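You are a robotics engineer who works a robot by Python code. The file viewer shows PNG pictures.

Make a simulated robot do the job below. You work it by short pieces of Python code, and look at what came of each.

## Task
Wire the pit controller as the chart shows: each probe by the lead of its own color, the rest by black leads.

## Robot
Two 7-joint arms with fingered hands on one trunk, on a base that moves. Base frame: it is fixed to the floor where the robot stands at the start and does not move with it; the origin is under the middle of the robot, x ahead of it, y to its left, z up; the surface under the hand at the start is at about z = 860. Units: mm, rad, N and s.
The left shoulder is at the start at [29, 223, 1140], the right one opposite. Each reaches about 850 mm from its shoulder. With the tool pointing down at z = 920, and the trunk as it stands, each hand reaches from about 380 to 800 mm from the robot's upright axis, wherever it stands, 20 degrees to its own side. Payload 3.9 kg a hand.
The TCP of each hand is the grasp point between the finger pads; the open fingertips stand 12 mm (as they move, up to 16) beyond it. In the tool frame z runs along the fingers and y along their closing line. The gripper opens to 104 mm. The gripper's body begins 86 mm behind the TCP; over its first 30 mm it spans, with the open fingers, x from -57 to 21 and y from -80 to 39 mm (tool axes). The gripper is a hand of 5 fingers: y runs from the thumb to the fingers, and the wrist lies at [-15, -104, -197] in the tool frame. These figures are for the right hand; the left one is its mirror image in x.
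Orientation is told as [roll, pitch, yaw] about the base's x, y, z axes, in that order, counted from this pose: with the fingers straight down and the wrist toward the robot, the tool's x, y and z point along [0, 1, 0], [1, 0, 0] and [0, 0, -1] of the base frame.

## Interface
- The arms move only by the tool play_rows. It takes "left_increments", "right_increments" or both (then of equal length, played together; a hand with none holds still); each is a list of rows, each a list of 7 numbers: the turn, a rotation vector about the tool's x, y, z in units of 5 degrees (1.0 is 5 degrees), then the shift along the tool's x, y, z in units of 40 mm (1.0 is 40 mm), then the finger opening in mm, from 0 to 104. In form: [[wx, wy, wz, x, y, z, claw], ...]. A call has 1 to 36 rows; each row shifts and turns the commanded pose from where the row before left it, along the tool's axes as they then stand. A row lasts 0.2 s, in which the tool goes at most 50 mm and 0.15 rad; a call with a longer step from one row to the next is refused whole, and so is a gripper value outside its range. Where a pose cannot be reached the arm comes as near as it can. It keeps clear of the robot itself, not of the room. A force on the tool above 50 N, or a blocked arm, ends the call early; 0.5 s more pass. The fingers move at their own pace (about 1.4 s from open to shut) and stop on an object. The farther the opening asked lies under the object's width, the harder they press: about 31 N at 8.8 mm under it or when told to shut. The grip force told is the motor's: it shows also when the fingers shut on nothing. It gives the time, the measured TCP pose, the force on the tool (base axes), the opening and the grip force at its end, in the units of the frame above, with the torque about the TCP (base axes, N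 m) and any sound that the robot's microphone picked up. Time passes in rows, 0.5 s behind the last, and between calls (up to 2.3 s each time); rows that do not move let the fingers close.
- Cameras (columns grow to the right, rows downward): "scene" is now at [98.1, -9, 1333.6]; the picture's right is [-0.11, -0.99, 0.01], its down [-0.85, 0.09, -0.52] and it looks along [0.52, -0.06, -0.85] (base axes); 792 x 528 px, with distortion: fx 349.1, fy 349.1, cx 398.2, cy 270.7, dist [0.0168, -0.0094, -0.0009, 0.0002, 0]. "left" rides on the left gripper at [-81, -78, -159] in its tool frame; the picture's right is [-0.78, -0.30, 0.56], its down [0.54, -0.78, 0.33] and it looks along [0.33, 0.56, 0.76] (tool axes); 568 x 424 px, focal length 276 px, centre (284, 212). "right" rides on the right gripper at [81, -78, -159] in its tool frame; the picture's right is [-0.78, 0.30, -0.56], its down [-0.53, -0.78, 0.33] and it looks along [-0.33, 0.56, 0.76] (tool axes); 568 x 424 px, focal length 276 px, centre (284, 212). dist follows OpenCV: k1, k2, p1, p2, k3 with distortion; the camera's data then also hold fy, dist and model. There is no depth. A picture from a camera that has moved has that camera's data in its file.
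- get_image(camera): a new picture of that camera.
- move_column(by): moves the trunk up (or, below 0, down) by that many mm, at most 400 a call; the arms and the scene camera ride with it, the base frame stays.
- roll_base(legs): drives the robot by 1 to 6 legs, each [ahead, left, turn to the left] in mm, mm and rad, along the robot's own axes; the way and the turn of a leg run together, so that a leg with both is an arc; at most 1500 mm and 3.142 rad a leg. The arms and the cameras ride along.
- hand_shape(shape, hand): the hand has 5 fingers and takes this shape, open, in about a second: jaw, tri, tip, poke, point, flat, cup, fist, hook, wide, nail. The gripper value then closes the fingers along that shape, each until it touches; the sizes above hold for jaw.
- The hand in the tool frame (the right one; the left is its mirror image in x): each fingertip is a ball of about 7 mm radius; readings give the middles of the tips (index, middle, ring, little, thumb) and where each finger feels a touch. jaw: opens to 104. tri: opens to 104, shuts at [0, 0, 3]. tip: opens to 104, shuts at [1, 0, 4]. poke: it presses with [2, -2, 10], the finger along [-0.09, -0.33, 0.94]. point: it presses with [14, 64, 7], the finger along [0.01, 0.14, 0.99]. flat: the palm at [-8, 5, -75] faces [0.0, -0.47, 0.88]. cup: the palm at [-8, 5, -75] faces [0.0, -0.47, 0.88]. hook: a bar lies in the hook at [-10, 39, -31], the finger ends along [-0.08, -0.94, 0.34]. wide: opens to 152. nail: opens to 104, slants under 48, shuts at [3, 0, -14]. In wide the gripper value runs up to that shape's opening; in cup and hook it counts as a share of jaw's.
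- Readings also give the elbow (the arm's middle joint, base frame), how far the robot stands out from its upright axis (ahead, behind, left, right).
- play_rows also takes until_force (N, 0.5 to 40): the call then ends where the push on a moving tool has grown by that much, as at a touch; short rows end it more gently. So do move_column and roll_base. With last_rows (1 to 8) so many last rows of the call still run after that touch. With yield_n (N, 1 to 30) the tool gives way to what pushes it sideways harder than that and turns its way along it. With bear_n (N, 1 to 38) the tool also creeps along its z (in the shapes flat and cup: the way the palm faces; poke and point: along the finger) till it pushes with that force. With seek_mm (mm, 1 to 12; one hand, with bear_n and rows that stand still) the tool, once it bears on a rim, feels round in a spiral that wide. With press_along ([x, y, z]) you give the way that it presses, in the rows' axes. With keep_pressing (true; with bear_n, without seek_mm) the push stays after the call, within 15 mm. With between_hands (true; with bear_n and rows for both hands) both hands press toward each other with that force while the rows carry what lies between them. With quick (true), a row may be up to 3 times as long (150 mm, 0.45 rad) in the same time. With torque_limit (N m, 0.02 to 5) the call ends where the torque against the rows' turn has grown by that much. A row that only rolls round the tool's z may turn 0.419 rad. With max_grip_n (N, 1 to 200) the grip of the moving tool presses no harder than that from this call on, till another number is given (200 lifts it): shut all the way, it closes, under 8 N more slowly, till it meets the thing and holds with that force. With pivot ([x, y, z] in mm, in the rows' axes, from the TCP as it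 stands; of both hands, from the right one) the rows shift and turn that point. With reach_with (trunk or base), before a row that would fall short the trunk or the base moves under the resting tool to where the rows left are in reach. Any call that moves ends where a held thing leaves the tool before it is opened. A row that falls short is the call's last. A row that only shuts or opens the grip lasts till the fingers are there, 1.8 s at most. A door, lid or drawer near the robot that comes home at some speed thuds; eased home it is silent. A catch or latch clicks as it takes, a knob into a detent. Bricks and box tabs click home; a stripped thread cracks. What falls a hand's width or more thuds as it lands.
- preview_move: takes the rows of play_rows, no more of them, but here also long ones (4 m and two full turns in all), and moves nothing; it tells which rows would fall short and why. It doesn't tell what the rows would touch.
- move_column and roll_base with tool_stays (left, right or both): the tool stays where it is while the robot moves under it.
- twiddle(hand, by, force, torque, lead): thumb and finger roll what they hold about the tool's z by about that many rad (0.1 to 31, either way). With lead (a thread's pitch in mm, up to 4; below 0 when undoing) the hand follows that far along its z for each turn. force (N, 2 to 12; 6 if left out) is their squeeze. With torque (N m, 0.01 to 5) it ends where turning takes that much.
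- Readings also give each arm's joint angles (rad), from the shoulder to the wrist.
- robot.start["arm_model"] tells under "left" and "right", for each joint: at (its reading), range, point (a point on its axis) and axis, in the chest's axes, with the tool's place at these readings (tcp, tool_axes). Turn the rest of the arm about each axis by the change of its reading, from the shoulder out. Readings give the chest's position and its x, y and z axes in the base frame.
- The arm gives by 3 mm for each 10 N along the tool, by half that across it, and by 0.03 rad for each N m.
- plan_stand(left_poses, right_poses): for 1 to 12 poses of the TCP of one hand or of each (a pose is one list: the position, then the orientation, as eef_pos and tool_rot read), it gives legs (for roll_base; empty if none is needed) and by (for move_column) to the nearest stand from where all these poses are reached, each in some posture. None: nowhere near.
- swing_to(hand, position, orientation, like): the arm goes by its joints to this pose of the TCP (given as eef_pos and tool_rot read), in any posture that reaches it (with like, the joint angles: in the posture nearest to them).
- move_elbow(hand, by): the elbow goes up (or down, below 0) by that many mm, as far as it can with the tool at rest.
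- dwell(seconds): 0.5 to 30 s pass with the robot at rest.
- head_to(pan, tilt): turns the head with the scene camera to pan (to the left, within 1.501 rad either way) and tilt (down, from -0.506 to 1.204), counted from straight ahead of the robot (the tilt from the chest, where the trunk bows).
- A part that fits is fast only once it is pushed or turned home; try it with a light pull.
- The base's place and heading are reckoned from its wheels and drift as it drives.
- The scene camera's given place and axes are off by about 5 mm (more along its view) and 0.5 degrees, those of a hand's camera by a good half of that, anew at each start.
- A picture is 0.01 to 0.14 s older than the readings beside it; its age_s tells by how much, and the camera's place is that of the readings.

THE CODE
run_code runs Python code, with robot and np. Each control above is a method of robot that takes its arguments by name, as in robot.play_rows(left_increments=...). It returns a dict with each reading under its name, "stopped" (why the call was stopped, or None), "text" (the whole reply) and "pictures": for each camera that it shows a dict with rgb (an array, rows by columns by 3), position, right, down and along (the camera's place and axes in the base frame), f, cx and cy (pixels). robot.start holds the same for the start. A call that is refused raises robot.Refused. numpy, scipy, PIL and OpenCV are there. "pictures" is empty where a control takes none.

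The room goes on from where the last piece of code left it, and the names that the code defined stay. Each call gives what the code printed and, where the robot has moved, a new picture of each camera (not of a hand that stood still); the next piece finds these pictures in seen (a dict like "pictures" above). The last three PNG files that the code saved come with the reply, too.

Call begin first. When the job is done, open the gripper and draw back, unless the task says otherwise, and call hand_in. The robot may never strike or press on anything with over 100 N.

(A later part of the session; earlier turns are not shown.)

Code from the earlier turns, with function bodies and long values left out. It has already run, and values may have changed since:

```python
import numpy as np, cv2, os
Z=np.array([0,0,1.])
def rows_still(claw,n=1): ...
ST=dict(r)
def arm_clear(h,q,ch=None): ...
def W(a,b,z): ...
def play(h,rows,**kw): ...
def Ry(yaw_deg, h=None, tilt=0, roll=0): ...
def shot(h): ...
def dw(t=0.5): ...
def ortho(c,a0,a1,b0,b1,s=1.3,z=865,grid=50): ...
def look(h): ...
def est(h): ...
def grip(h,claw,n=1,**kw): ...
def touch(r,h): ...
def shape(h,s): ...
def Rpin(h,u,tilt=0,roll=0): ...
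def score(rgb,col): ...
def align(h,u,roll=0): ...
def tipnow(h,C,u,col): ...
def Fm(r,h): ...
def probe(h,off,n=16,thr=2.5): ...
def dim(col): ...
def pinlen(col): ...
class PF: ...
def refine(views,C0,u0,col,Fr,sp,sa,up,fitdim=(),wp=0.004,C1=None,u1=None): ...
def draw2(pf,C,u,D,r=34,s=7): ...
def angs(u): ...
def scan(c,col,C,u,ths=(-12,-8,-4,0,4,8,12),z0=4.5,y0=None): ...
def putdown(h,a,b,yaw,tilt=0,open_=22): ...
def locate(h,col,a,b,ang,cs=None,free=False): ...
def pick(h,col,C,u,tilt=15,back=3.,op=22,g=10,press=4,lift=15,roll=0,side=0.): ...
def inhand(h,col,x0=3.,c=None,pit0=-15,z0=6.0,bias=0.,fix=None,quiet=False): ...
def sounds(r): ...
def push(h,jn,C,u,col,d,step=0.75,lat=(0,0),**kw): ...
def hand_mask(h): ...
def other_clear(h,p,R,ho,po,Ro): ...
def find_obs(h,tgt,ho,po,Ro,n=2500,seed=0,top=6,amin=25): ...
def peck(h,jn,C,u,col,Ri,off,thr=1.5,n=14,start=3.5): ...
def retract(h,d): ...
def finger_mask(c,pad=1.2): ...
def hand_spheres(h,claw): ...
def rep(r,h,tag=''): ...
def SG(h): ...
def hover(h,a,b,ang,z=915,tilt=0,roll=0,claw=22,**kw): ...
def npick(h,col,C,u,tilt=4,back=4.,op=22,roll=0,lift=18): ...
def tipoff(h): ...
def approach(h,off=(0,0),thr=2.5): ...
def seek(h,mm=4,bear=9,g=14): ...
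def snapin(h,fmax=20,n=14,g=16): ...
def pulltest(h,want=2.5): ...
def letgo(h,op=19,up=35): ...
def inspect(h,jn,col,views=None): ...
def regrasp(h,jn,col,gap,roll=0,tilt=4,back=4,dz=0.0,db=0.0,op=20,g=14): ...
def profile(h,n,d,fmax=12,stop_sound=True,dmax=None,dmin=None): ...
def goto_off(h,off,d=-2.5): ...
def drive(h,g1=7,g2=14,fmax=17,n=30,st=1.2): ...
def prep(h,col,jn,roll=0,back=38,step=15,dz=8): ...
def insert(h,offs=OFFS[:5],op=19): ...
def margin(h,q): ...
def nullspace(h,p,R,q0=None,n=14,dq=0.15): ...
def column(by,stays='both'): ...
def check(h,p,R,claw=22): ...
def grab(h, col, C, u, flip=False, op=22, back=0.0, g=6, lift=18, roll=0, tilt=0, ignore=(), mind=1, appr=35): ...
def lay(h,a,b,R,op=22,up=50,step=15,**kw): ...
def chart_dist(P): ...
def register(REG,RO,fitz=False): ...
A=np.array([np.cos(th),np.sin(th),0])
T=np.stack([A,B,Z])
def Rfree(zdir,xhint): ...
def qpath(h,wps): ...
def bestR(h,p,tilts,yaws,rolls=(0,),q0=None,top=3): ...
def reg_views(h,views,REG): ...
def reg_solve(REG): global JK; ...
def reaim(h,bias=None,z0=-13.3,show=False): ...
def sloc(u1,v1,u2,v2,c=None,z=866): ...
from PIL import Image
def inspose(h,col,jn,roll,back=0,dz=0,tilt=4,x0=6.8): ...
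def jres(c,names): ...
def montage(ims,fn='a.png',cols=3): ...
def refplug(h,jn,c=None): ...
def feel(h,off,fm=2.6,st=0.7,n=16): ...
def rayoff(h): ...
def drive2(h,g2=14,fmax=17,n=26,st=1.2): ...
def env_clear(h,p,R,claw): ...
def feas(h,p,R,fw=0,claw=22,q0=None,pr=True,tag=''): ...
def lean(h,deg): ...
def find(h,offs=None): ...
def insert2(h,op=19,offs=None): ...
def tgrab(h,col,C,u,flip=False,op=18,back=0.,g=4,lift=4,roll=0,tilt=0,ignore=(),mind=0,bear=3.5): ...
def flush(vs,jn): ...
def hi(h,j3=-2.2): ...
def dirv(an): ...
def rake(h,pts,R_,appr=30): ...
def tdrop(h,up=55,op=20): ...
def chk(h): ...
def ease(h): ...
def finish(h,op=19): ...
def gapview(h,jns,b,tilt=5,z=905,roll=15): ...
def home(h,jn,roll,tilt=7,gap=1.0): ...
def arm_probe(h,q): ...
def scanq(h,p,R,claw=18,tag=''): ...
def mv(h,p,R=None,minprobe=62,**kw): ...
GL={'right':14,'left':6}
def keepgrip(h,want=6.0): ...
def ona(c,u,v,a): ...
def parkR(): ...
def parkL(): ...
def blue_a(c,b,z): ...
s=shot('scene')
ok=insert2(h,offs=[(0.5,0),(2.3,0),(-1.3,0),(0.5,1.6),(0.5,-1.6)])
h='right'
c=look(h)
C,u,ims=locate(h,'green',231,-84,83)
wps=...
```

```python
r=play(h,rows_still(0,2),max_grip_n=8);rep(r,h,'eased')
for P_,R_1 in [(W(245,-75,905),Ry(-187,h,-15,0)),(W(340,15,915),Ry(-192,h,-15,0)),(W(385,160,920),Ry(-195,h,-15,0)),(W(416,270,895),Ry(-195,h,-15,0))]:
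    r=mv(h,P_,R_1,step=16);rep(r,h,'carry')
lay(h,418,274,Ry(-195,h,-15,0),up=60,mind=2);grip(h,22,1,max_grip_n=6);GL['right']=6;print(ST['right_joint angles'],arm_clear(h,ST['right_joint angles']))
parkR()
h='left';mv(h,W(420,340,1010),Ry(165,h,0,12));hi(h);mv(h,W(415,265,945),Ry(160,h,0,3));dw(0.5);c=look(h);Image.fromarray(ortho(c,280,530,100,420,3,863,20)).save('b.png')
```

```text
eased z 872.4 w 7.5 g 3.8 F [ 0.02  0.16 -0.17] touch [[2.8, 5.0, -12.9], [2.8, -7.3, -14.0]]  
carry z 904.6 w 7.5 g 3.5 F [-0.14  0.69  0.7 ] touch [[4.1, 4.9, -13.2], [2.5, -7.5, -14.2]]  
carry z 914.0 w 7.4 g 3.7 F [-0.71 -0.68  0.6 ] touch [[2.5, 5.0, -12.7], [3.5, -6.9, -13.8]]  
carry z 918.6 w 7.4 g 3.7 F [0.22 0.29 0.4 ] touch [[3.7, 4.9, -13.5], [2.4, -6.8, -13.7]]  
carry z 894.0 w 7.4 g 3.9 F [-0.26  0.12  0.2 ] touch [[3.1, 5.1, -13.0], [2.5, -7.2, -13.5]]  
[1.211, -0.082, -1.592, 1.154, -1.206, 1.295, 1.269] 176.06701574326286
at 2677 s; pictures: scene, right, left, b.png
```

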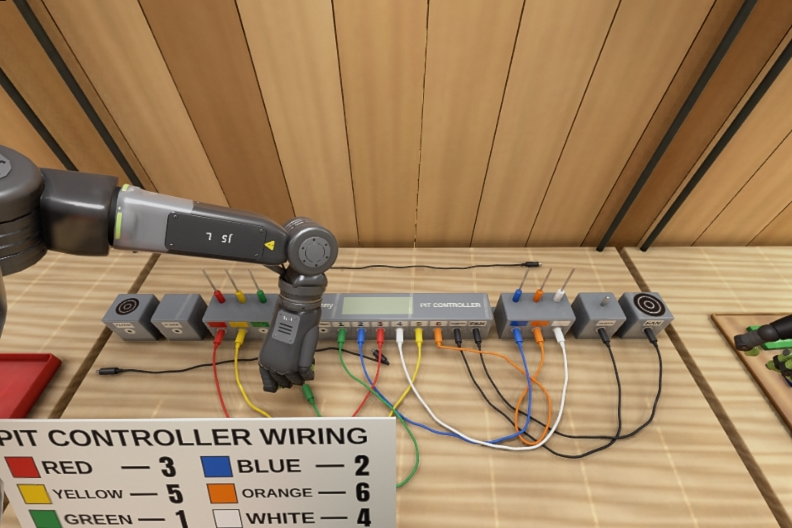

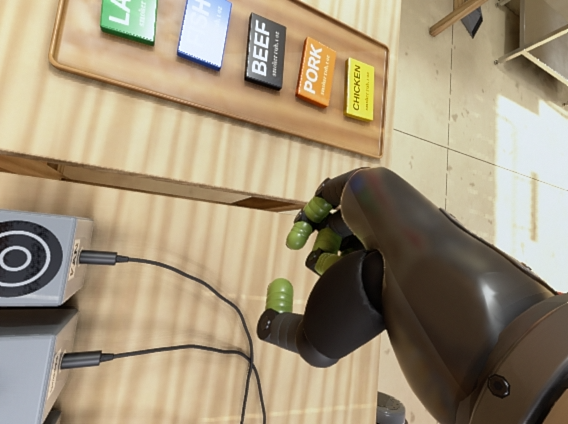

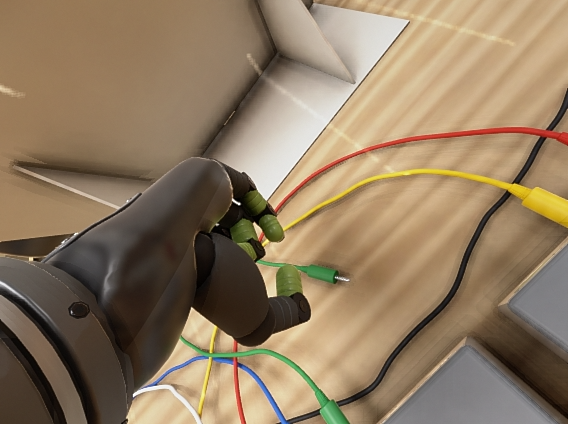

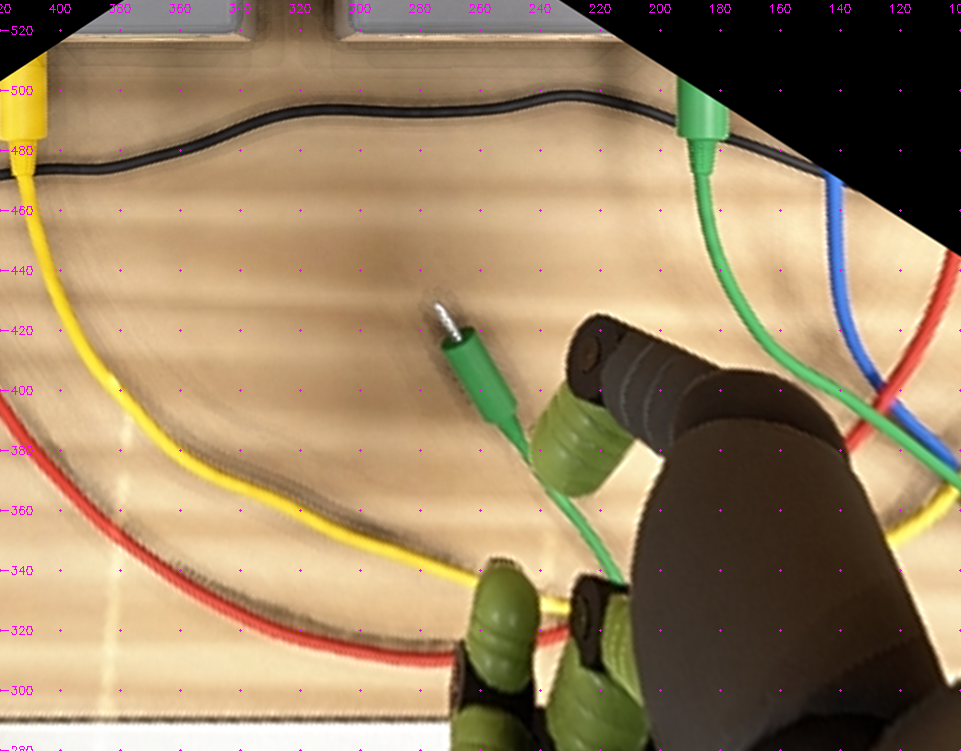

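```python
hover(h,406,261,30,z=920,mind=3);hi(h,-2.3);dw(0.5)
C,u,ims=locate(h,'green',404,260,30)
ims+=npick(h,'green',C,u,tilt=5,op=22);GL['left']=6;keepgrip(h);print(arm_clear(h,ST['left_joint angles']))
wps=[(W(420,275,915),Ry(115,h,5,0)),(W(445,335,915),Ry(97,h,5,-12))];qpath(h,wps)
for P_,R_1 in wps: mv(h,P_,R_1,step=15);hi(h,-2.35)
im=prep(h,'green','green',roll=-19,back=32);hi(h,-2.35);print(ST['left_joint angles'],tipoff(h),arm_clear(h,ST['left_joint angles']),ST['left_grasp_force'],ST['left_touch']);im2=refplug(h,'yellow');montage(ims+[im,im2]);lean(h,1.5);chk(h)
```

```text
plug [406.48 261.26 866.  ] ang 31.1 pitch 0.0 q 0.56
 refined [407.   261.71 866.  ] ang 31.1 pitch 0.0 q 0.35
touch z 853.2 w 22.2 g 0.0 F [-0.16 -0.16  0.7 ] touch [] stopped in row 7 (left hand): the force on the tool changed  
shut z 852.1 w 10.0 g 5.1 F [0.05 0.16 2.13] touch [[-4.3, 5.1, -13.7], [-3.4, -7.9, -15.3]]  
lift z 868.8 w 7.2 g 6.0 F [ 0.14 -0.12 -0.16] touch [[-4.2, 6.0, -14.1], [-2.6, -6.3, -15.1]]  
axis z in tool at pick -12.5
inhand C [ -8.19  -1.21 -12.14] yaw -1.6 pitch -8.3 (raw -8.3) tip [-35.39  -2.    -8.16] scan [0.39 0.38 0.37 0.37 0.38 0.41 0.46]
flat raw pitch -8.4 (true -5.0)
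124.4197804579278
[420. 275. 915.] [ 1.66  0.31 -2.22  1.86 -1.49  1.58  0.4 ] e 0.0 margin 0.34 arm 128 wrist [ 435.  167. 1110.] elbow [ 414.  412. 1288.] {'chart': 38, 'table': 16}
[445. 335. 915.] [ 1.69  0.28 -2.37  1.85 -1.64  1.66  0.16] e 0.0 margin 0.19 arm 137 wrist [ 433.  189. 1084.] elbow [ 415.  405. 1296.] {}
inhand C [ -8.44  -1.63 -12.89] yaw -1.2 pitch -3.3 tip [-35.88  -2.19 -11.31] tries 3
[1.632, 0.257, -2.45, 1.829, -1.761, 1.7, 0.12] [-30.77  -2.53   9.11] 131.24563405835056 6.7 [[-3.2, 4.5, -14.2], None, None, None, [-2.5, -7.7, -14.7]]
yellow offset [ 0.   -0.27  0.  ] view [-0.09  0.79 -0.61] q 0.53 axis [ 1.   -0.04  0.03]
{'table': 25, 'ctrl': 27, 'boxL': 23, 'plugs': 4} q [ 1.61  0.24 -2.45  1.71 -1.77  1.68  0.03] err 0.0 margin 0.11 arm 147
{'table': 25, 'ctrl': 11, 'boxL': 5, 'plugs': 4} q [ 1.61  0.23 -2.45  1.65 -1.77  1.67 -0.03] err 0.0 margin 0.11 arm 147
at 2697 s; pictures: scene, left, a.png
```

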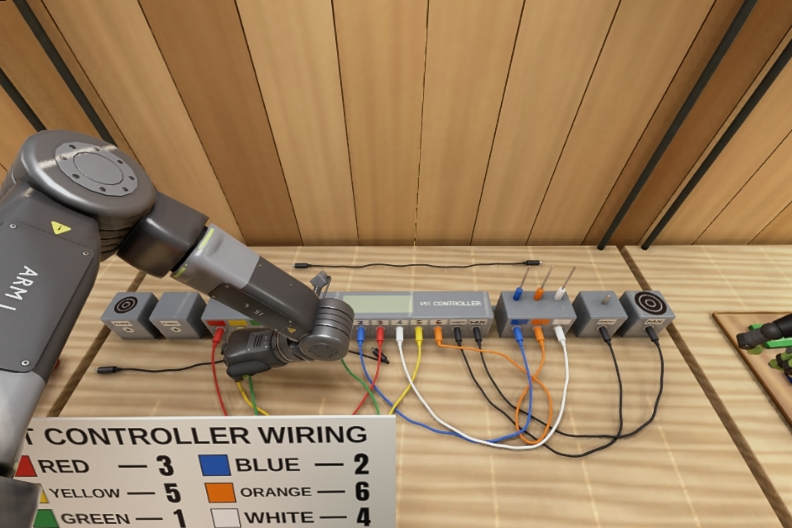

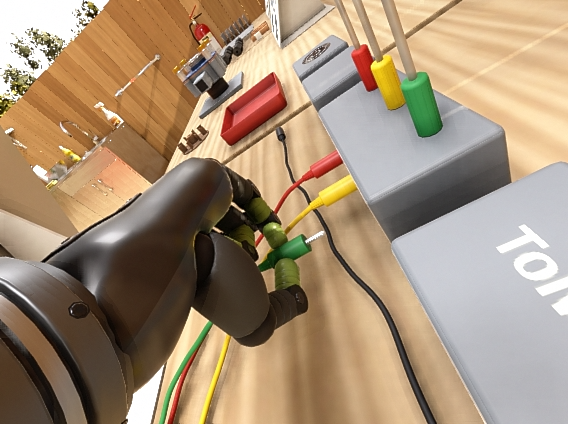

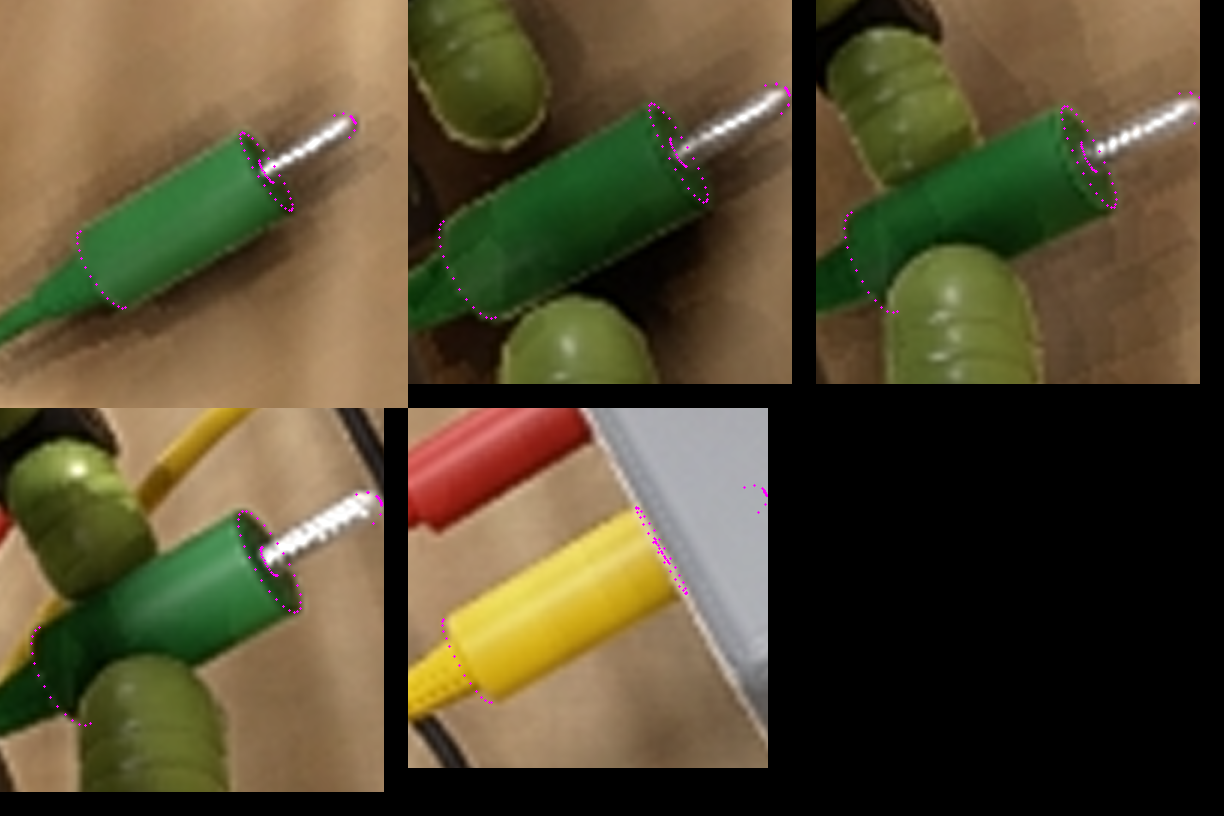

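```python
ok=insert2(h,offs=[(0.7,0),(2.5,0),(-1.1,0),(0.7,1.6),(0.7,-1.6)])
if ok:
    p,R=est(h);mv(h,p+30*Z-10*A,R)
    c,ims=gapview(h,['green','yellow','red'],385,z=925,roll=20);montage(ims)
    mv(h,W(410,330,990),Ry(150,h,0,5));hi(h);dw(0.5);c=look(h);Image.fromarray(ortho(c,200,530,30,520,2.2,863,20)).save('b.png')
```

```text
feel [-0.5  1.5] at [-0.4  2.4] -2.5:-0.2 -1.9:0.3 -1.2:0.3 -1.3:0.2 0.7:-0.1 1.6:-0.1 1.7:0.5 2.4:0.3 2.3:0.7 3.0:0.8 3.6:1.9
snap 5.4:2.7 5.1:4.0(1.1,0.6) 7.7:3.2 7.7:3.8 8.8:5.7 9.5:7.1 9.6:7.6 10.2:8.7 10.4:10.2 10.6:11.0 11.2:12.2 15.0:9.6 | tip [14.97 -0.38  1.57] F [-9.65 -0.29  0.04] w 6.5 6.2 ['heard: snap'] 
15.0:8.9(-0.3,-0.0) 15.1:10.8(-0.8,-0.8) 15.4:12.7(-0.5,-0.5) 15.9:14.5(-2.2,-0.7) | tip [15.87 -0.43  1.82]
pull 15.5:-12.2 15.1:-8.4 14.7:-6.1 13.8:-2.6 13.9:-0.4 13.6:1.7 13.0:4.6 | tip [13.03 -1.5   2.72] F [ 4.64 -0.49 -2.54] 
SEATED green (array([13.58, -1.52,  2.29]), array([ 1.75, -0.2 , -0.92]))
at 2747 s; pictures: scene, left, a.png, b.png
```

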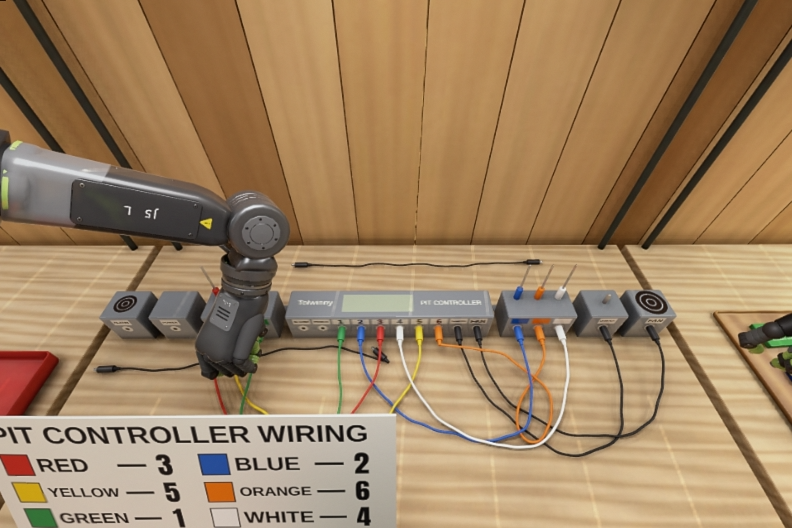

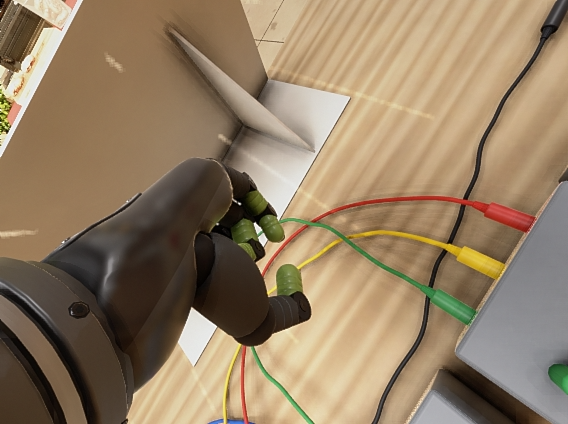

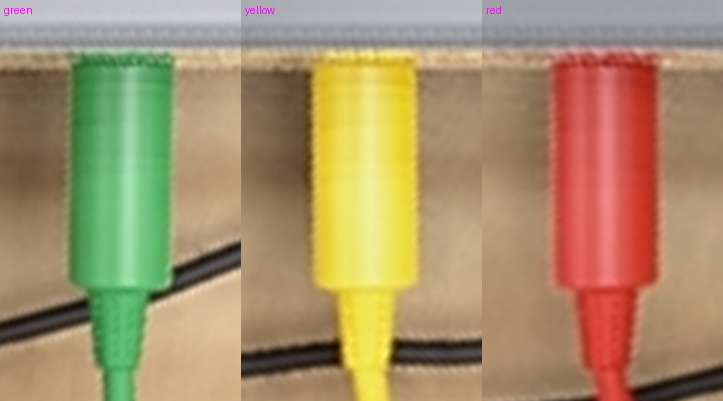

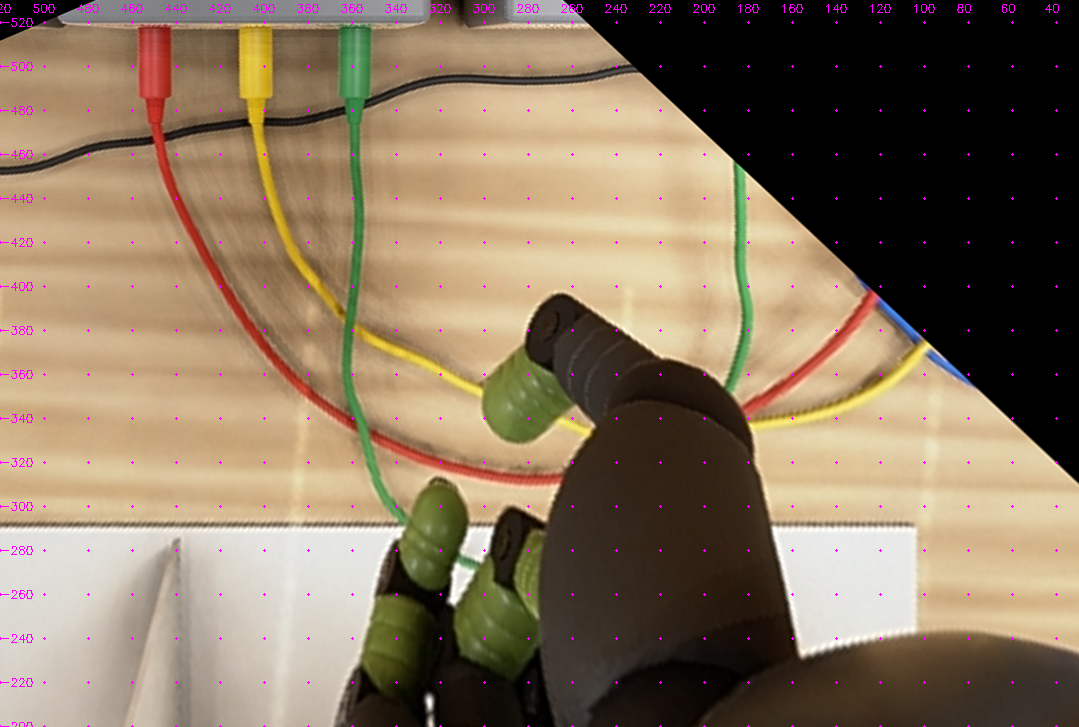

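```python
for b_,yw,tl,rl in [(330,0,0,0),(330,8,-5,3),(330,0,-15,0),(250,0,0,0),(250,5,3,0)]: scanq(h,W(716,b_,853),Ry(yw,h,tl,rl),20,str((b_,yw,tl,rl)))
q0=np.array([1.5,0.6,-2.2,1.6,-0.8,1.0,2.2])
for a_,yw in [(425,270),(430,290)]: feas(h,W(a_,280,853),Ry(yw,h,0),q0=q0,tag='lay %d'%yw)
```

```text
(330, 0, 0, 0) {'prL': -10}
     (np.float64(0.07), 138, 48, [1.57, 0.37, -2.5, 1.09, -1.99, 0.35, -1.79])
     (np.float64(0.47), 111, 44, [1.42, 0.49, -2.1, 1.09, -2.11, 0.53, -2.01])
     (np.float64(0.61), 76, 40, [1.23, 0.55, -1.7, 1.09, -2.25, 0.69, -2.2])
     (np.float64(0.45), 39, 34, [1.03, 0.54, -1.3, 1.09, -2.41, 0.82, -2.38])
(330, 8, -5, 3) {'prL': 14}
     (np.float64(0.07), 137, 67, [1.57, 0.29, -2.5, 1.02, -1.84, 0.53, -1.82])
     (np.float64(0.47), 111, 60, [1.42, 0.41, -2.1, 1.02, -2.08, 0.72, -1.95])
     (np.float64(0.57), 79, 51, [1.24, 0.47, -1.7, 1.02, -2.29, 0.87, -2.1])
     (np.float64(0.36), 43, 43, [1.06, 0.45, -1.3, 1.02, -2.5, 1.0, -2.26])
(330, 0, -15, 0) {'prL': 17}
     (np.float64(0.07), 136, 69, [1.57, 0.26, -2.5, 1.07, -2.08, 0.61, -1.79])
     (np.float64(0.47), 109, 60, [1.41, 0.39, -2.1, 1.07, -2.27, 0.78, -1.97])
     (np.float64(0.4), 74, 51, [1.22, 0.45, -1.7, 1.07, -2.47, 0.92, -2.16])
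     (np.float64(0.2), 37, 43, [1.03, 0.44, -1.3, 1.07, -2.67, 1.02, -2.35])
(250, 0, 0, 0) {}
     (np.float64(0.07), 137, 90, [1.57, 0.2, -2.5, 1.06, -1.98, 0.43, -1.67])
     (np.float64(0.47), 110, 80, [1.42, 0.33, -2.1, 1.06, -2.16, 0.62, -1.87])
     (np.float64(0.53), 76, 68, [1.23, 0.39, -1.7, 1.06, -2.34, 0.78, -2.06])
     (np.float64(0.34), 38, 60, [1.04, 0.38, -1.3, 1.06, -2.52, 0.91, -2.26])
(250, 5, 3, 0) {}
     (np.float64(0.07), 137, 89, [1.57, 0.21, -2.5, 1.07, -2.01, 0.45, -1.55])
     (np.float64(0.47), 110, 78, [1.41, 0.34, -2.1, 1.07, -2.18, 0.63, -1.76])
     (np.float64(0.51), 75, 66, [1.23, 0.4, -1.7, 1.07, -2.35, 0.79, -1.95])
     (np.float64(0.33), 37, 59, [1.03, 0.39, -1.3, 1.07, -2.54, 0.91, -2.15])
lay 270 margin 0.27 arm 99 [ 1.54  0.89 -2.3   1.85 -1.02  0.39  1.95] {}
lay 290 margin 0.02 arm 80 [ 1.52  0.95 -2.3   1.96 -1.83  0.24  2.98] {'chart': -4}
at 2747 s; pictures: none, as the robot has not moved
```

```python
scanq(h,W(716,330,873),Ry(3,h,-24,6),18,'tip')
mv(h,W(450,300,1040),Ry(110,h,0,15));shape(h,'tip');grip(h,18,2,max_grip_n=5)
wps=[(W(540,260,1080),Ry(50,h,0,10)),(W(660,290,1020),Ry(8,h,-18,6)),(W(705,315,945),Ry(3,h,-24,6))]
qpath(h,wps)
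for P_,R_1 in wps: mv(h,P_,R_1);hi(h,-2.35);print(ST['left_joint angles'],round(arm_probe(h,np.array(ST['left_joint angles']))),round(arm_clear(h,ST['left_joint angles'])))
dw(0.5);c=look(h);Image.fromarray(ortho(c,590,800,150,420,3,863,20)).save('b.png')
```

```text
tip {}
     (np.float64(0.07), 136, 112, [1.57, 0.15, -2.5, 0.92, -1.8, 0.82, -2.04])
     (np.float64(0.47), 113, 100, [1.43, 0.26, -2.1, 0.92, -2.11, 1.0, -2.13])
     (np.float64(0.47), 85, 88, [1.27, 0.32, -1.7, 0.92, -2.4, 1.13, -2.26])
     (np.float64(0.18), 51, 76, [1.1, 0.31, -1.3, 0.92, -2.68, 1.24, -2.42])
[ 540.  260. 1080.] [ 2.03  0.53 -2.06  1.88 -1.66  1.48 -0.97] e 0.0 margin 0.41 arm 200 wrist [ 484.  217. 1292.] elbow [ 365.  479. 1388.] {}
[ 660.  290. 1020.] [ 1.86  0.38 -2.19  1.44 -1.88  1.18 -1.9 ] e 0.0 margin 0.37 arm 183 wrist [ 584.  229. 1222.] elbow [ 399.  434. 1346.] {}
[705. 315. 945.] [ 1.67  0.28 -2.25  1.15 -1.95  1.05 -2.06] e 0.0 margin 0.31 arm 154 wrist [ 626.  240. 1140.] elbow [ 417.  403. 1288.] {}
[2.206, 0.41, -2.323, 1.888, -1.531, 1.251, -0.948] 252 225
[1.913, 0.335, -2.307, 1.44, -1.813, 1.094, -1.874] 187 196
[1.662, 0.267, -2.278, 1.134, -1.943, 1.023, -2.046] 144 161
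at 2761 s; pictures: scene, left, b.png
```

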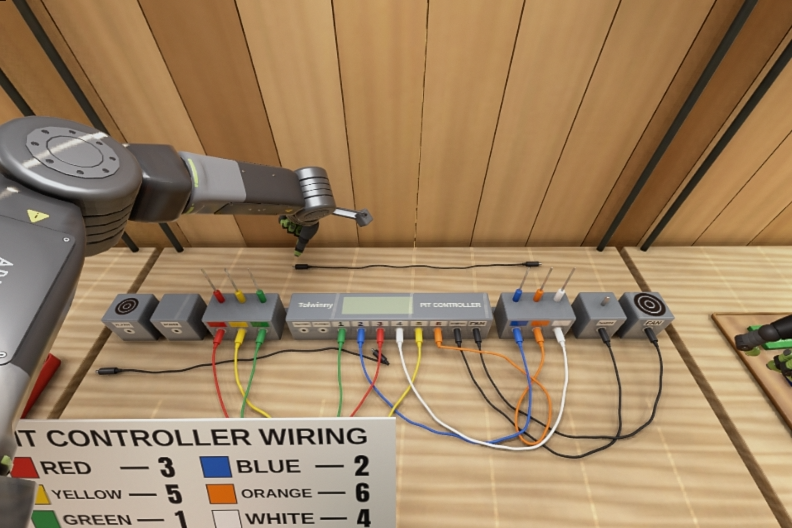

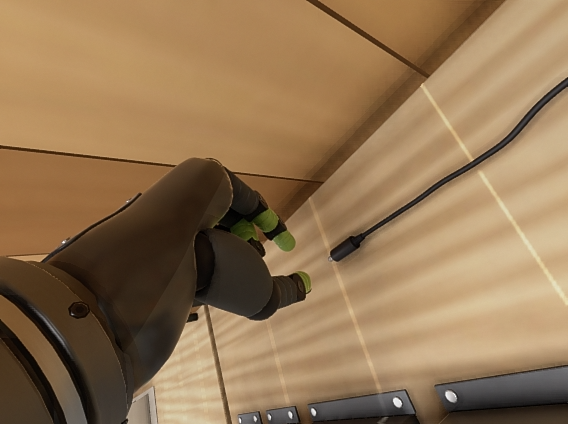

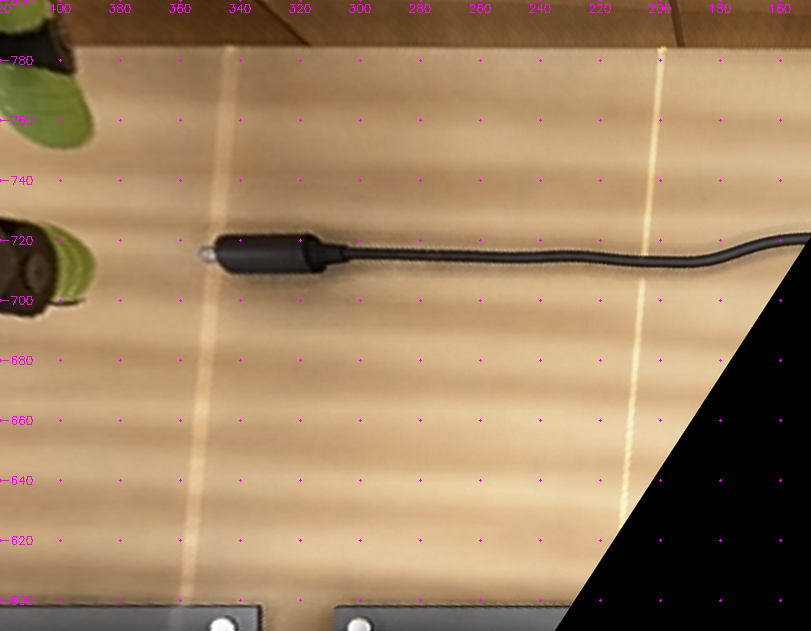

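```python
import inspect
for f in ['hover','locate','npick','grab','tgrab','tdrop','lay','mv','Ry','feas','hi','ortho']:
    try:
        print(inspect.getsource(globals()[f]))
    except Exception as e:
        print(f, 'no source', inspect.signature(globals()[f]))
```

```text
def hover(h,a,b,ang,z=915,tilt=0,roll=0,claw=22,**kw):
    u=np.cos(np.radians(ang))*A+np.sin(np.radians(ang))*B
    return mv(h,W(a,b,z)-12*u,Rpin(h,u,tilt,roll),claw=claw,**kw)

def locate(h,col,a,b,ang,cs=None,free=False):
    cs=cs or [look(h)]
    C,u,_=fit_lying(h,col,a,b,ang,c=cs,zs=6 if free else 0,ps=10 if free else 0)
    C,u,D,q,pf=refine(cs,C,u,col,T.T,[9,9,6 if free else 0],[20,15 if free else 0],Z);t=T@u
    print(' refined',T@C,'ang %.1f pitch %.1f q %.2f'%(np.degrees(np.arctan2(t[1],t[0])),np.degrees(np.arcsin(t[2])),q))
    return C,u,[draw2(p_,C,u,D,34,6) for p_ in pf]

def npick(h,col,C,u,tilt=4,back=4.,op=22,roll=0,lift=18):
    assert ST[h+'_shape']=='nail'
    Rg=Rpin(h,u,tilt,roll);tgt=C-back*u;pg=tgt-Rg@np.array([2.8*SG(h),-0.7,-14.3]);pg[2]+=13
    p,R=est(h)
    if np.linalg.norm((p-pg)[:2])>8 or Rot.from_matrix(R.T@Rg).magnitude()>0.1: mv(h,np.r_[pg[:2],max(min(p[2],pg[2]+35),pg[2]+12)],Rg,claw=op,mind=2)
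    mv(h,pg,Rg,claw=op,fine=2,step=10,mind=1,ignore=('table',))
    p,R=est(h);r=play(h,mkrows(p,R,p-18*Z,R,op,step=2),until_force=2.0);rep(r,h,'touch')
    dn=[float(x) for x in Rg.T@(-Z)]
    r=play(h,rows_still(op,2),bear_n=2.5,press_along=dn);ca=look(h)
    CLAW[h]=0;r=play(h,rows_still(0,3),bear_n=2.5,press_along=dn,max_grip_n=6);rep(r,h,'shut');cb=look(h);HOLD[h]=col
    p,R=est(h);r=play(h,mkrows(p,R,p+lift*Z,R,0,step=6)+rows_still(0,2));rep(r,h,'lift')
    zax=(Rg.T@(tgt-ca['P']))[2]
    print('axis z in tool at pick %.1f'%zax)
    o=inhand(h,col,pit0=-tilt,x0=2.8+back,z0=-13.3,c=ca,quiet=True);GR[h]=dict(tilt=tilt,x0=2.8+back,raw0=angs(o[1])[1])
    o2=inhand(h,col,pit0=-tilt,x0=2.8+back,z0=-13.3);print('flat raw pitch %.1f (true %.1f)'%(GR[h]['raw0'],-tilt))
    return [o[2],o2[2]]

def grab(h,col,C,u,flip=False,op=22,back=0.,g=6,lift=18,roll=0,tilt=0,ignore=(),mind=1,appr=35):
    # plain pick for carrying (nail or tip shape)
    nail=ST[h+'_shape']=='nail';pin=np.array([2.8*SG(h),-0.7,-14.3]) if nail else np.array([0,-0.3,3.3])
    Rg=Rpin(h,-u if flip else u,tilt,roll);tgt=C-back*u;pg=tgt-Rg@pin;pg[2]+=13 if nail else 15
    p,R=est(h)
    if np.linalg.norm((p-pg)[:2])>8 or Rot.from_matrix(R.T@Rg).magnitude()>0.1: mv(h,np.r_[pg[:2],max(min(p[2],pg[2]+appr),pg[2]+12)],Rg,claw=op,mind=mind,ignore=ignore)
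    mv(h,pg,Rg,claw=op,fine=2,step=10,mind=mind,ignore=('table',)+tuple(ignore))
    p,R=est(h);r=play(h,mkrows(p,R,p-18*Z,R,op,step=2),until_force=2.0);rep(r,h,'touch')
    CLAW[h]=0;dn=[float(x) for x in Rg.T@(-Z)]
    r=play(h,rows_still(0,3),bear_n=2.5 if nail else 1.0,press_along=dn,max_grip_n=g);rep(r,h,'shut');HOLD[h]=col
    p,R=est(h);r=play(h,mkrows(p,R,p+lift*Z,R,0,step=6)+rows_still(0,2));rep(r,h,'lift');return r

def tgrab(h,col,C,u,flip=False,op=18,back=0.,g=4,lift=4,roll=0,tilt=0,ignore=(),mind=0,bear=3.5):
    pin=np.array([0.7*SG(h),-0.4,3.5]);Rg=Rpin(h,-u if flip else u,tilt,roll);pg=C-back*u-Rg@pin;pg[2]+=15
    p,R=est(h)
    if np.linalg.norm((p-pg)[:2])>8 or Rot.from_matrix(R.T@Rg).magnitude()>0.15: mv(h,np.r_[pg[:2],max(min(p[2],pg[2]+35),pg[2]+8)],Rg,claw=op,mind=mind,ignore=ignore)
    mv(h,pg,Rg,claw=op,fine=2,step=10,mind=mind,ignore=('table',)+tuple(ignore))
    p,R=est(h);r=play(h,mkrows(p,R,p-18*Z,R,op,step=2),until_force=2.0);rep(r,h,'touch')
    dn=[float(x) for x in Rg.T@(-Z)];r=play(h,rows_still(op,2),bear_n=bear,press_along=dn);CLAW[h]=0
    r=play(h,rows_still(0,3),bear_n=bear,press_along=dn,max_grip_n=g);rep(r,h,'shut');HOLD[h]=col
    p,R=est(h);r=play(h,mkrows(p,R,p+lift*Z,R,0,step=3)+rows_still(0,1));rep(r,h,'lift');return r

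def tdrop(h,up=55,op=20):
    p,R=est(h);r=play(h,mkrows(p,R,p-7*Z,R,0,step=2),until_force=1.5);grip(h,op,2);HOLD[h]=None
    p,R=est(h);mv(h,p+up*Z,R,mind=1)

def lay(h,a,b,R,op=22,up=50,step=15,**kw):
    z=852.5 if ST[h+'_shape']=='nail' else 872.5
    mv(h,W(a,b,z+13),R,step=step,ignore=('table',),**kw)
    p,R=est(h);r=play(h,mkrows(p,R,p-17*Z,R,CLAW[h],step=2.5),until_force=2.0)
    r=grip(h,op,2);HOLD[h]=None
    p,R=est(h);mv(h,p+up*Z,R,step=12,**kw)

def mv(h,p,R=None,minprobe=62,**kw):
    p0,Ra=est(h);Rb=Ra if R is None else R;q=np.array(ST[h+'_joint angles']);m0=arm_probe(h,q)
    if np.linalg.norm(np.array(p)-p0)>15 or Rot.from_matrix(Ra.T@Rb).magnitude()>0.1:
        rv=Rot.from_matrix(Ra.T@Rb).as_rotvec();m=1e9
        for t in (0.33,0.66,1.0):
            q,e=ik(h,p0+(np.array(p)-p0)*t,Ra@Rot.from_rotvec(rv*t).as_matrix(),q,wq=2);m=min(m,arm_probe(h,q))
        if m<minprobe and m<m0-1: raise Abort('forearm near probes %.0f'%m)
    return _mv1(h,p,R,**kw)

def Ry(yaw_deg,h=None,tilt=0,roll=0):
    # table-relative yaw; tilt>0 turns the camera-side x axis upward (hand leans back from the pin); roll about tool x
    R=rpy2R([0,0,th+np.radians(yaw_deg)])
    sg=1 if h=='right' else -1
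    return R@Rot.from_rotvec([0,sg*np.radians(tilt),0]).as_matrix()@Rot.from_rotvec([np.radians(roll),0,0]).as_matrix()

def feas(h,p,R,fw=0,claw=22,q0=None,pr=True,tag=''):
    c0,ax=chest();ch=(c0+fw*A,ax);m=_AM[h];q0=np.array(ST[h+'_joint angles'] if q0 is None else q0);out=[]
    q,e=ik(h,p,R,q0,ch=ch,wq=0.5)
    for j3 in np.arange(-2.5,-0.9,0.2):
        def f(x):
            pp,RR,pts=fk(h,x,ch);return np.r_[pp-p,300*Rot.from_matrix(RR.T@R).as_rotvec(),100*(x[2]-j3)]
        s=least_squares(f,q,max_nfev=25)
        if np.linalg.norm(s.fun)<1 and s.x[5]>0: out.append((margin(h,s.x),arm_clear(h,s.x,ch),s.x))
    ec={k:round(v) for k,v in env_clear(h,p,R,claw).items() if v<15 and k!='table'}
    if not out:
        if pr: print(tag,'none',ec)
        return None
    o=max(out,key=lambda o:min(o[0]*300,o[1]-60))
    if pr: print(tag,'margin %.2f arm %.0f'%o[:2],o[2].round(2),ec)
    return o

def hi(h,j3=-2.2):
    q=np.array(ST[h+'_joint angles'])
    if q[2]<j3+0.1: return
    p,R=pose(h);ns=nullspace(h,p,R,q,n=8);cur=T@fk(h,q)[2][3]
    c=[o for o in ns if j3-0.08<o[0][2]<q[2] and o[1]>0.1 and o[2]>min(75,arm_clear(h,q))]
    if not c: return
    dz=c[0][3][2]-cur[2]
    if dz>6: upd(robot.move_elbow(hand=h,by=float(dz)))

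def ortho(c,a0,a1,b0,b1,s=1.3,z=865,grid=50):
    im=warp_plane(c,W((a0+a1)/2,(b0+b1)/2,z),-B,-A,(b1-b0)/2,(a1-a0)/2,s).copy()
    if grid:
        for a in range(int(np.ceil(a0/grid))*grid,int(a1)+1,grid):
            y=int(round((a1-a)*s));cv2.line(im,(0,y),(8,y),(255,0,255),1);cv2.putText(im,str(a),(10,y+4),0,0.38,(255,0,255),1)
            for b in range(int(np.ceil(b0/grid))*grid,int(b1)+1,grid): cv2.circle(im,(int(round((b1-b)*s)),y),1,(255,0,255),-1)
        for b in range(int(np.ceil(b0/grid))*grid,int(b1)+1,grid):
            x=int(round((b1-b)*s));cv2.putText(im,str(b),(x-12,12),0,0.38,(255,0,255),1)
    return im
at 2761 s; pictures: none, as the robot has not moved
```

```python
h='left'
p,R=est(h);print(T@p, ST['left_shape'])
c=look(h)
Image.fromarray(c['rgb']).save('a.png')
s=look('scene')
Image.fromarray(s['rgb']).resize((1584,1056)).save('b.png')
C,u,ims=locate(h,'black',715,327,90)
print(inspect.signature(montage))
montage(ims).save('c.png') if hasattr(montage(ims),'save') else None
```

```text
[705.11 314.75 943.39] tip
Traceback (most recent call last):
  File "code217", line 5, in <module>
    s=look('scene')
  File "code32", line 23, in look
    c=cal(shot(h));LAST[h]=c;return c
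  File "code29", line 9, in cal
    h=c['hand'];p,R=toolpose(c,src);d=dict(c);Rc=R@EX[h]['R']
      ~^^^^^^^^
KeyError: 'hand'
at 2761 s; pictures: a.png
```

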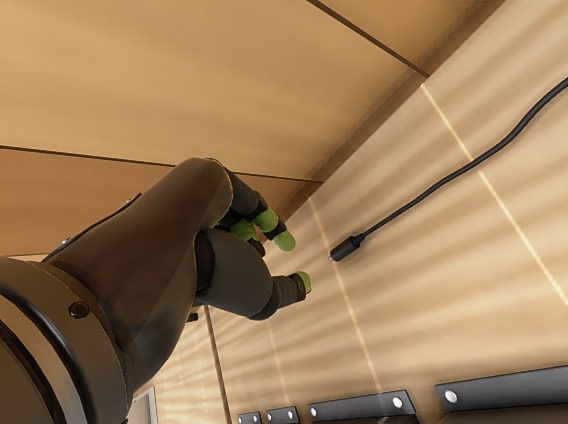

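```python
s=shot('scene')
Image.fromarray(s['rgb']).resize((1584,1056)).save('b.png')
C,u,ims=locate(h,'black',715,327,90)
```

```text
plug [714.47 326.55 866.  ] ang 90.6 pitch 0.0 q 0.47
 refined [714.39 326.7  866.  ] ang 90.6 pitch 0.0 q 0.31
at 2761 s; pictures: b.png
```

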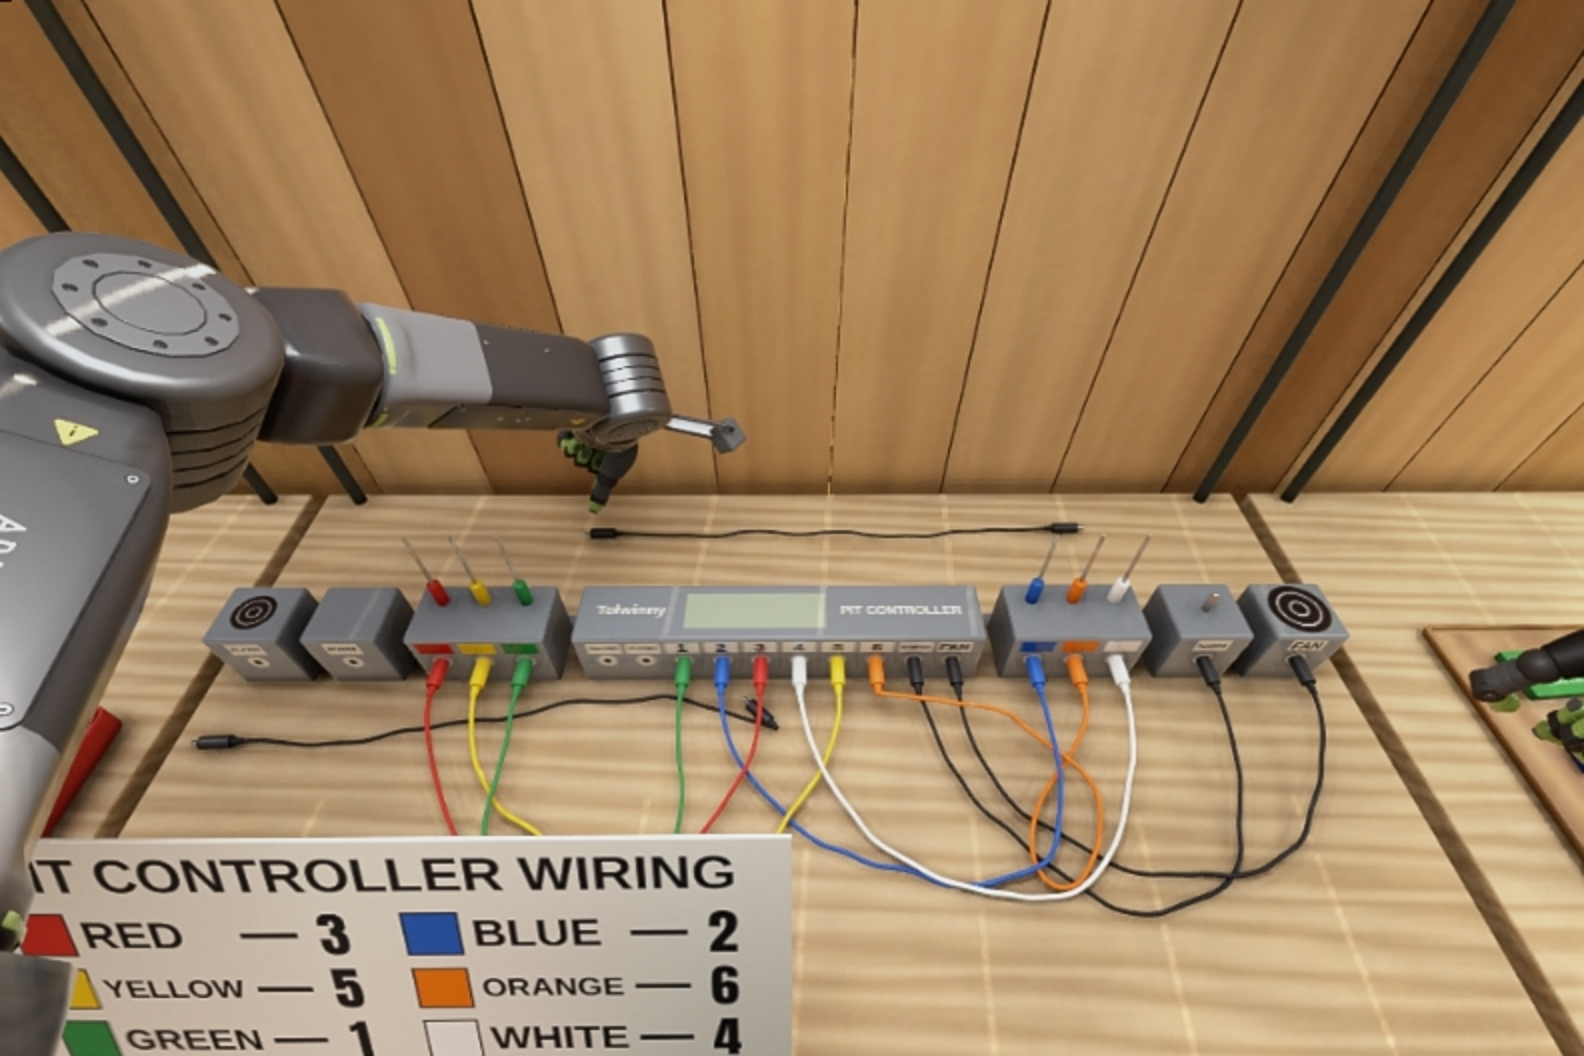

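```python
Rg=Rpin(h,-u,-24,5)
pin=np.array([0.7*SG(h),-0.4,3.5]);pg=C-Rg@pin
print(env_clear(h,pg,Rg,18))
feas(h,pg,Rg,claw=18,tag='pick')
r=tgrab(h,'black',C,u,flip=True,tilt=-24,roll=5,op=18)
print(r['text'][:1500])
```

```text
{'chart': np.float64(277.3691152986819), 'foot': np.float64(327.15914957677546), 'table': np.float64(-6.136728727685181), 'wall': np.float64(32.41765146651528), 'ctrl': np.float64(52.69691466601192), 'boxR': np.float64(258.16471091718205), 'boxL': np.float64(82.67999932146142), 'prR': np.float64(277.78320099852897), 'prL': np.float64(61.22431448208377), 'damp': np.float64(437.6691553379051), 'poles': np.float64(255.86039391757873), 'plugs': np.float64(123.39880350497691), 'lamp': np.float64(644.8966639312744), 'trayR': np.float64(703.1275716915129), 'trayL': np.float64(439.0537552604552), 'imp': np.float64(679.724435579402)}
pick margin 0.27 arm 129 [ 1.49  0.22 -2.3   0.95 -2.03  0.88 -2.06] {}
touch z 875.0 w 16.2 g 0.0 F [-0.41 -0.04  0.7 ] touch [[-2.4, 16.5, 12.1]] stopped in row 8 (left hand): the force on the tool changed  
shut z 874.8 w 7.6 g 3.9 F [0.76 0.44 3.98] touch [[-2.3, 8.9, 8.4], [-1.1, -5.4, 6.4]]  
lift z 876.5 w 6.7 g 3.3 F [0.5  0.07 0.1 ] touch [[-1.0, 6.6, 4.7], [-1.5, -4.0, 6.4]]  
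time_s: 2770.0
left_eef_pos: [782.6, 70.2, 876.5]
left_tool_rot: [0.42, 0.08, -0.293]
left_ft_force: [0.5, -0.1, 0.1]
left_ft_torque: [0.02, 0.01, -0.03]
left_gripper_width: 6.7
left_grasp_force: 3.3
left_shape: tip
left_fingertips: [[-0.8, 10.7, 3.7], [8.3, -3.8, -53.3], [24.8, -5.9, -60.9], [36.7, -7.3, -67.3], [-0.3, -10.2, 3.2]]
left_touch: [[-1.0, 6.6, 4.7], -, -, -, [-1.5, -4.0, 6.4]]
left_joint angles: [1.466, 0.286, -2.157, 1.004, -2.131, 0.956, -2.089]
left_elbow: [527.7, 242.2, 1229.4]
right_eef_pos: [225.1, -502.1, 1030.4]
right_tool_rot: [-0.002, 0.343, -2.344]
right_ft_force: [0.2, 1.1, 0.6]
right_ft_torque: [-0.03, 0.01, -0.01]
right_gripper_width: 21.9
right_grasp_force: 0.1
right_shape: nail
right_fingertips: [[2.1, 19.7, -13.1], [-8.0, -3.6, -46.9], [-24.5, -8.4, -55.0], [-36.3, -7.7, -61.9], [3.0, -18.3, -14.9]]
right_joint angles: [1.445, 1.637, -1.518, 1.981, -1.812, 1.709, -0.813]
right_elbow: [-65.1, -445.4, 1274.5]
left joints allow a turn about the tool's z of: [0.524, -0.873]
trunk travel left (down, up): [-387.0, 4.0]
robot x, y, heading: [116.2, 70.5, -0.356]
stands out: [677.0, 304.0, 378.0, 614.0]
chest position: [90.3, 83.1, 1272.3]
chest axes: [[0.9382, -0.3461, -0.0015], [0.3461, 0.9382, 0.0016], [0.0008, -0.002, 1.0]]
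head pan, tilt: [-0.002, 0.852]
at 2770 s; pictures: scene, left
```

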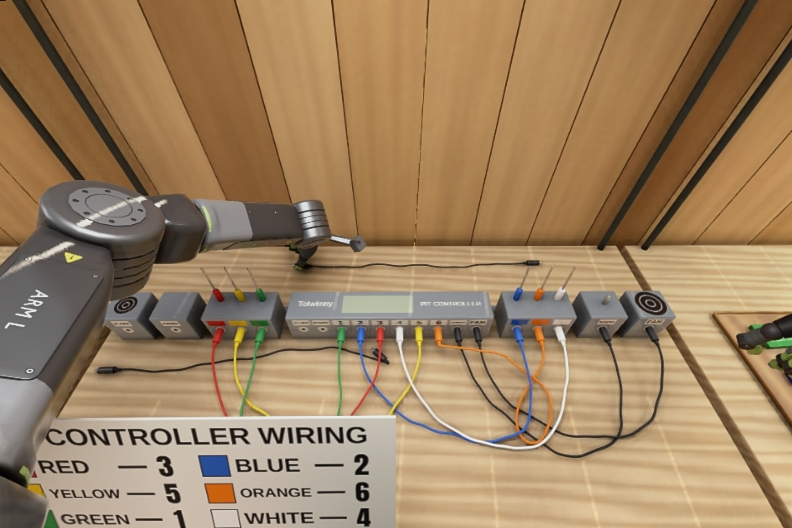

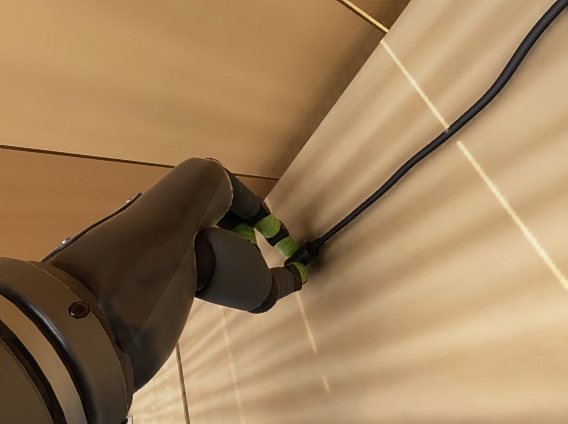

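```python
p,R=est(h);t0=T@p;print(t0)
for db,da in ((-30,-2),(-60,-5),(-92,-8)):
    r=mv(h,W(t0[0]+da,t0[1]+db,t0[2]+0.5),R,step=8,ignore=('table',),mind=1)
    rep(r,h,'slide') if isinstance(r,dict) else print(r)
    tc=ST['left_touch'];print(tc,ST['left_gripper_width'])
```

```text
[713.96 327.7  876.05]
slide z 875.7 w 6.7 g 3.3 F [ 0.7  -0.18  0.1 ] touch [[-0.9, 6.0, 4.9], [-1.8, -4.6, 5.9]]  
[[-0.9, 6.0, 4.9], None, None, None, [-1.8, -4.6, 5.9]] 6.7
slide z 877.4 w 5.2 g 3.0 F [-0.25 -0.19  0.2 ] touch [[-1.5, 5.4, 6.1], [-2.5, -4.3, 6.0]]  
[[-1.5, 5.4, 6.1], None, None, None, [-2.5, -4.3, 6.0]] 5.2
slide z 875.9 w 5.2 g 2.8 F [0.12 0.26 0.  ] touch [[-1.4, 5.8, 6.1], [-2.0, -3.8, 5.5]]  
[[-1.4, 5.8, 6.1], None, None, None, [-2.0, -3.8, 5.5]] 5.2
at 2774 s; pictures: scene, left
```

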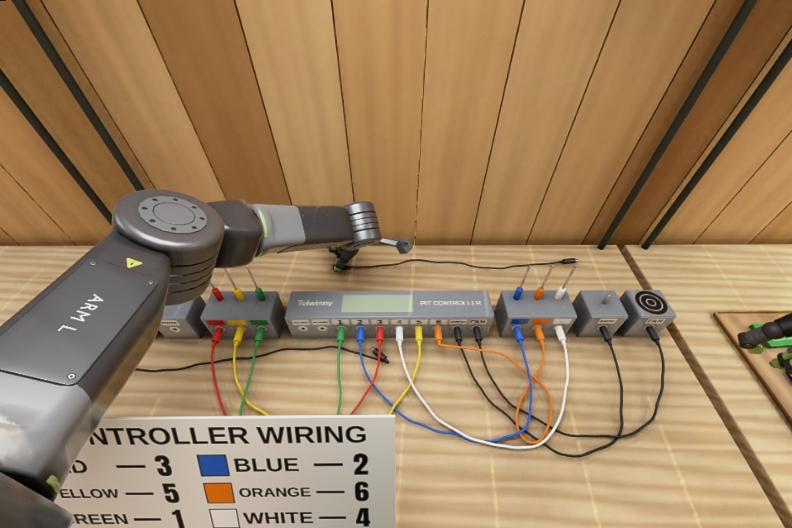

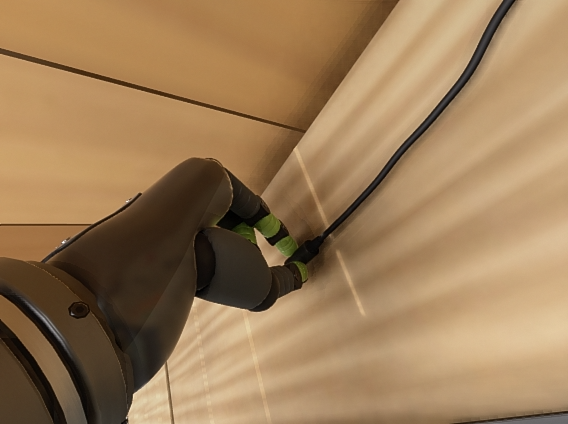

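```python
tdrop(h,up=60,op=20)
p,R=est(h);print(T@p)
mv(h,W(700,235,950),Ry(0,h,-8,4),claw=22)
shape(h,'nail') if 'hand' not in inspect.signature(shape).parameters else None
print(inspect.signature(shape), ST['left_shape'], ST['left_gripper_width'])
```

```text
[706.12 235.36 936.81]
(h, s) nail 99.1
at 2780 s; pictures: scene, left
```

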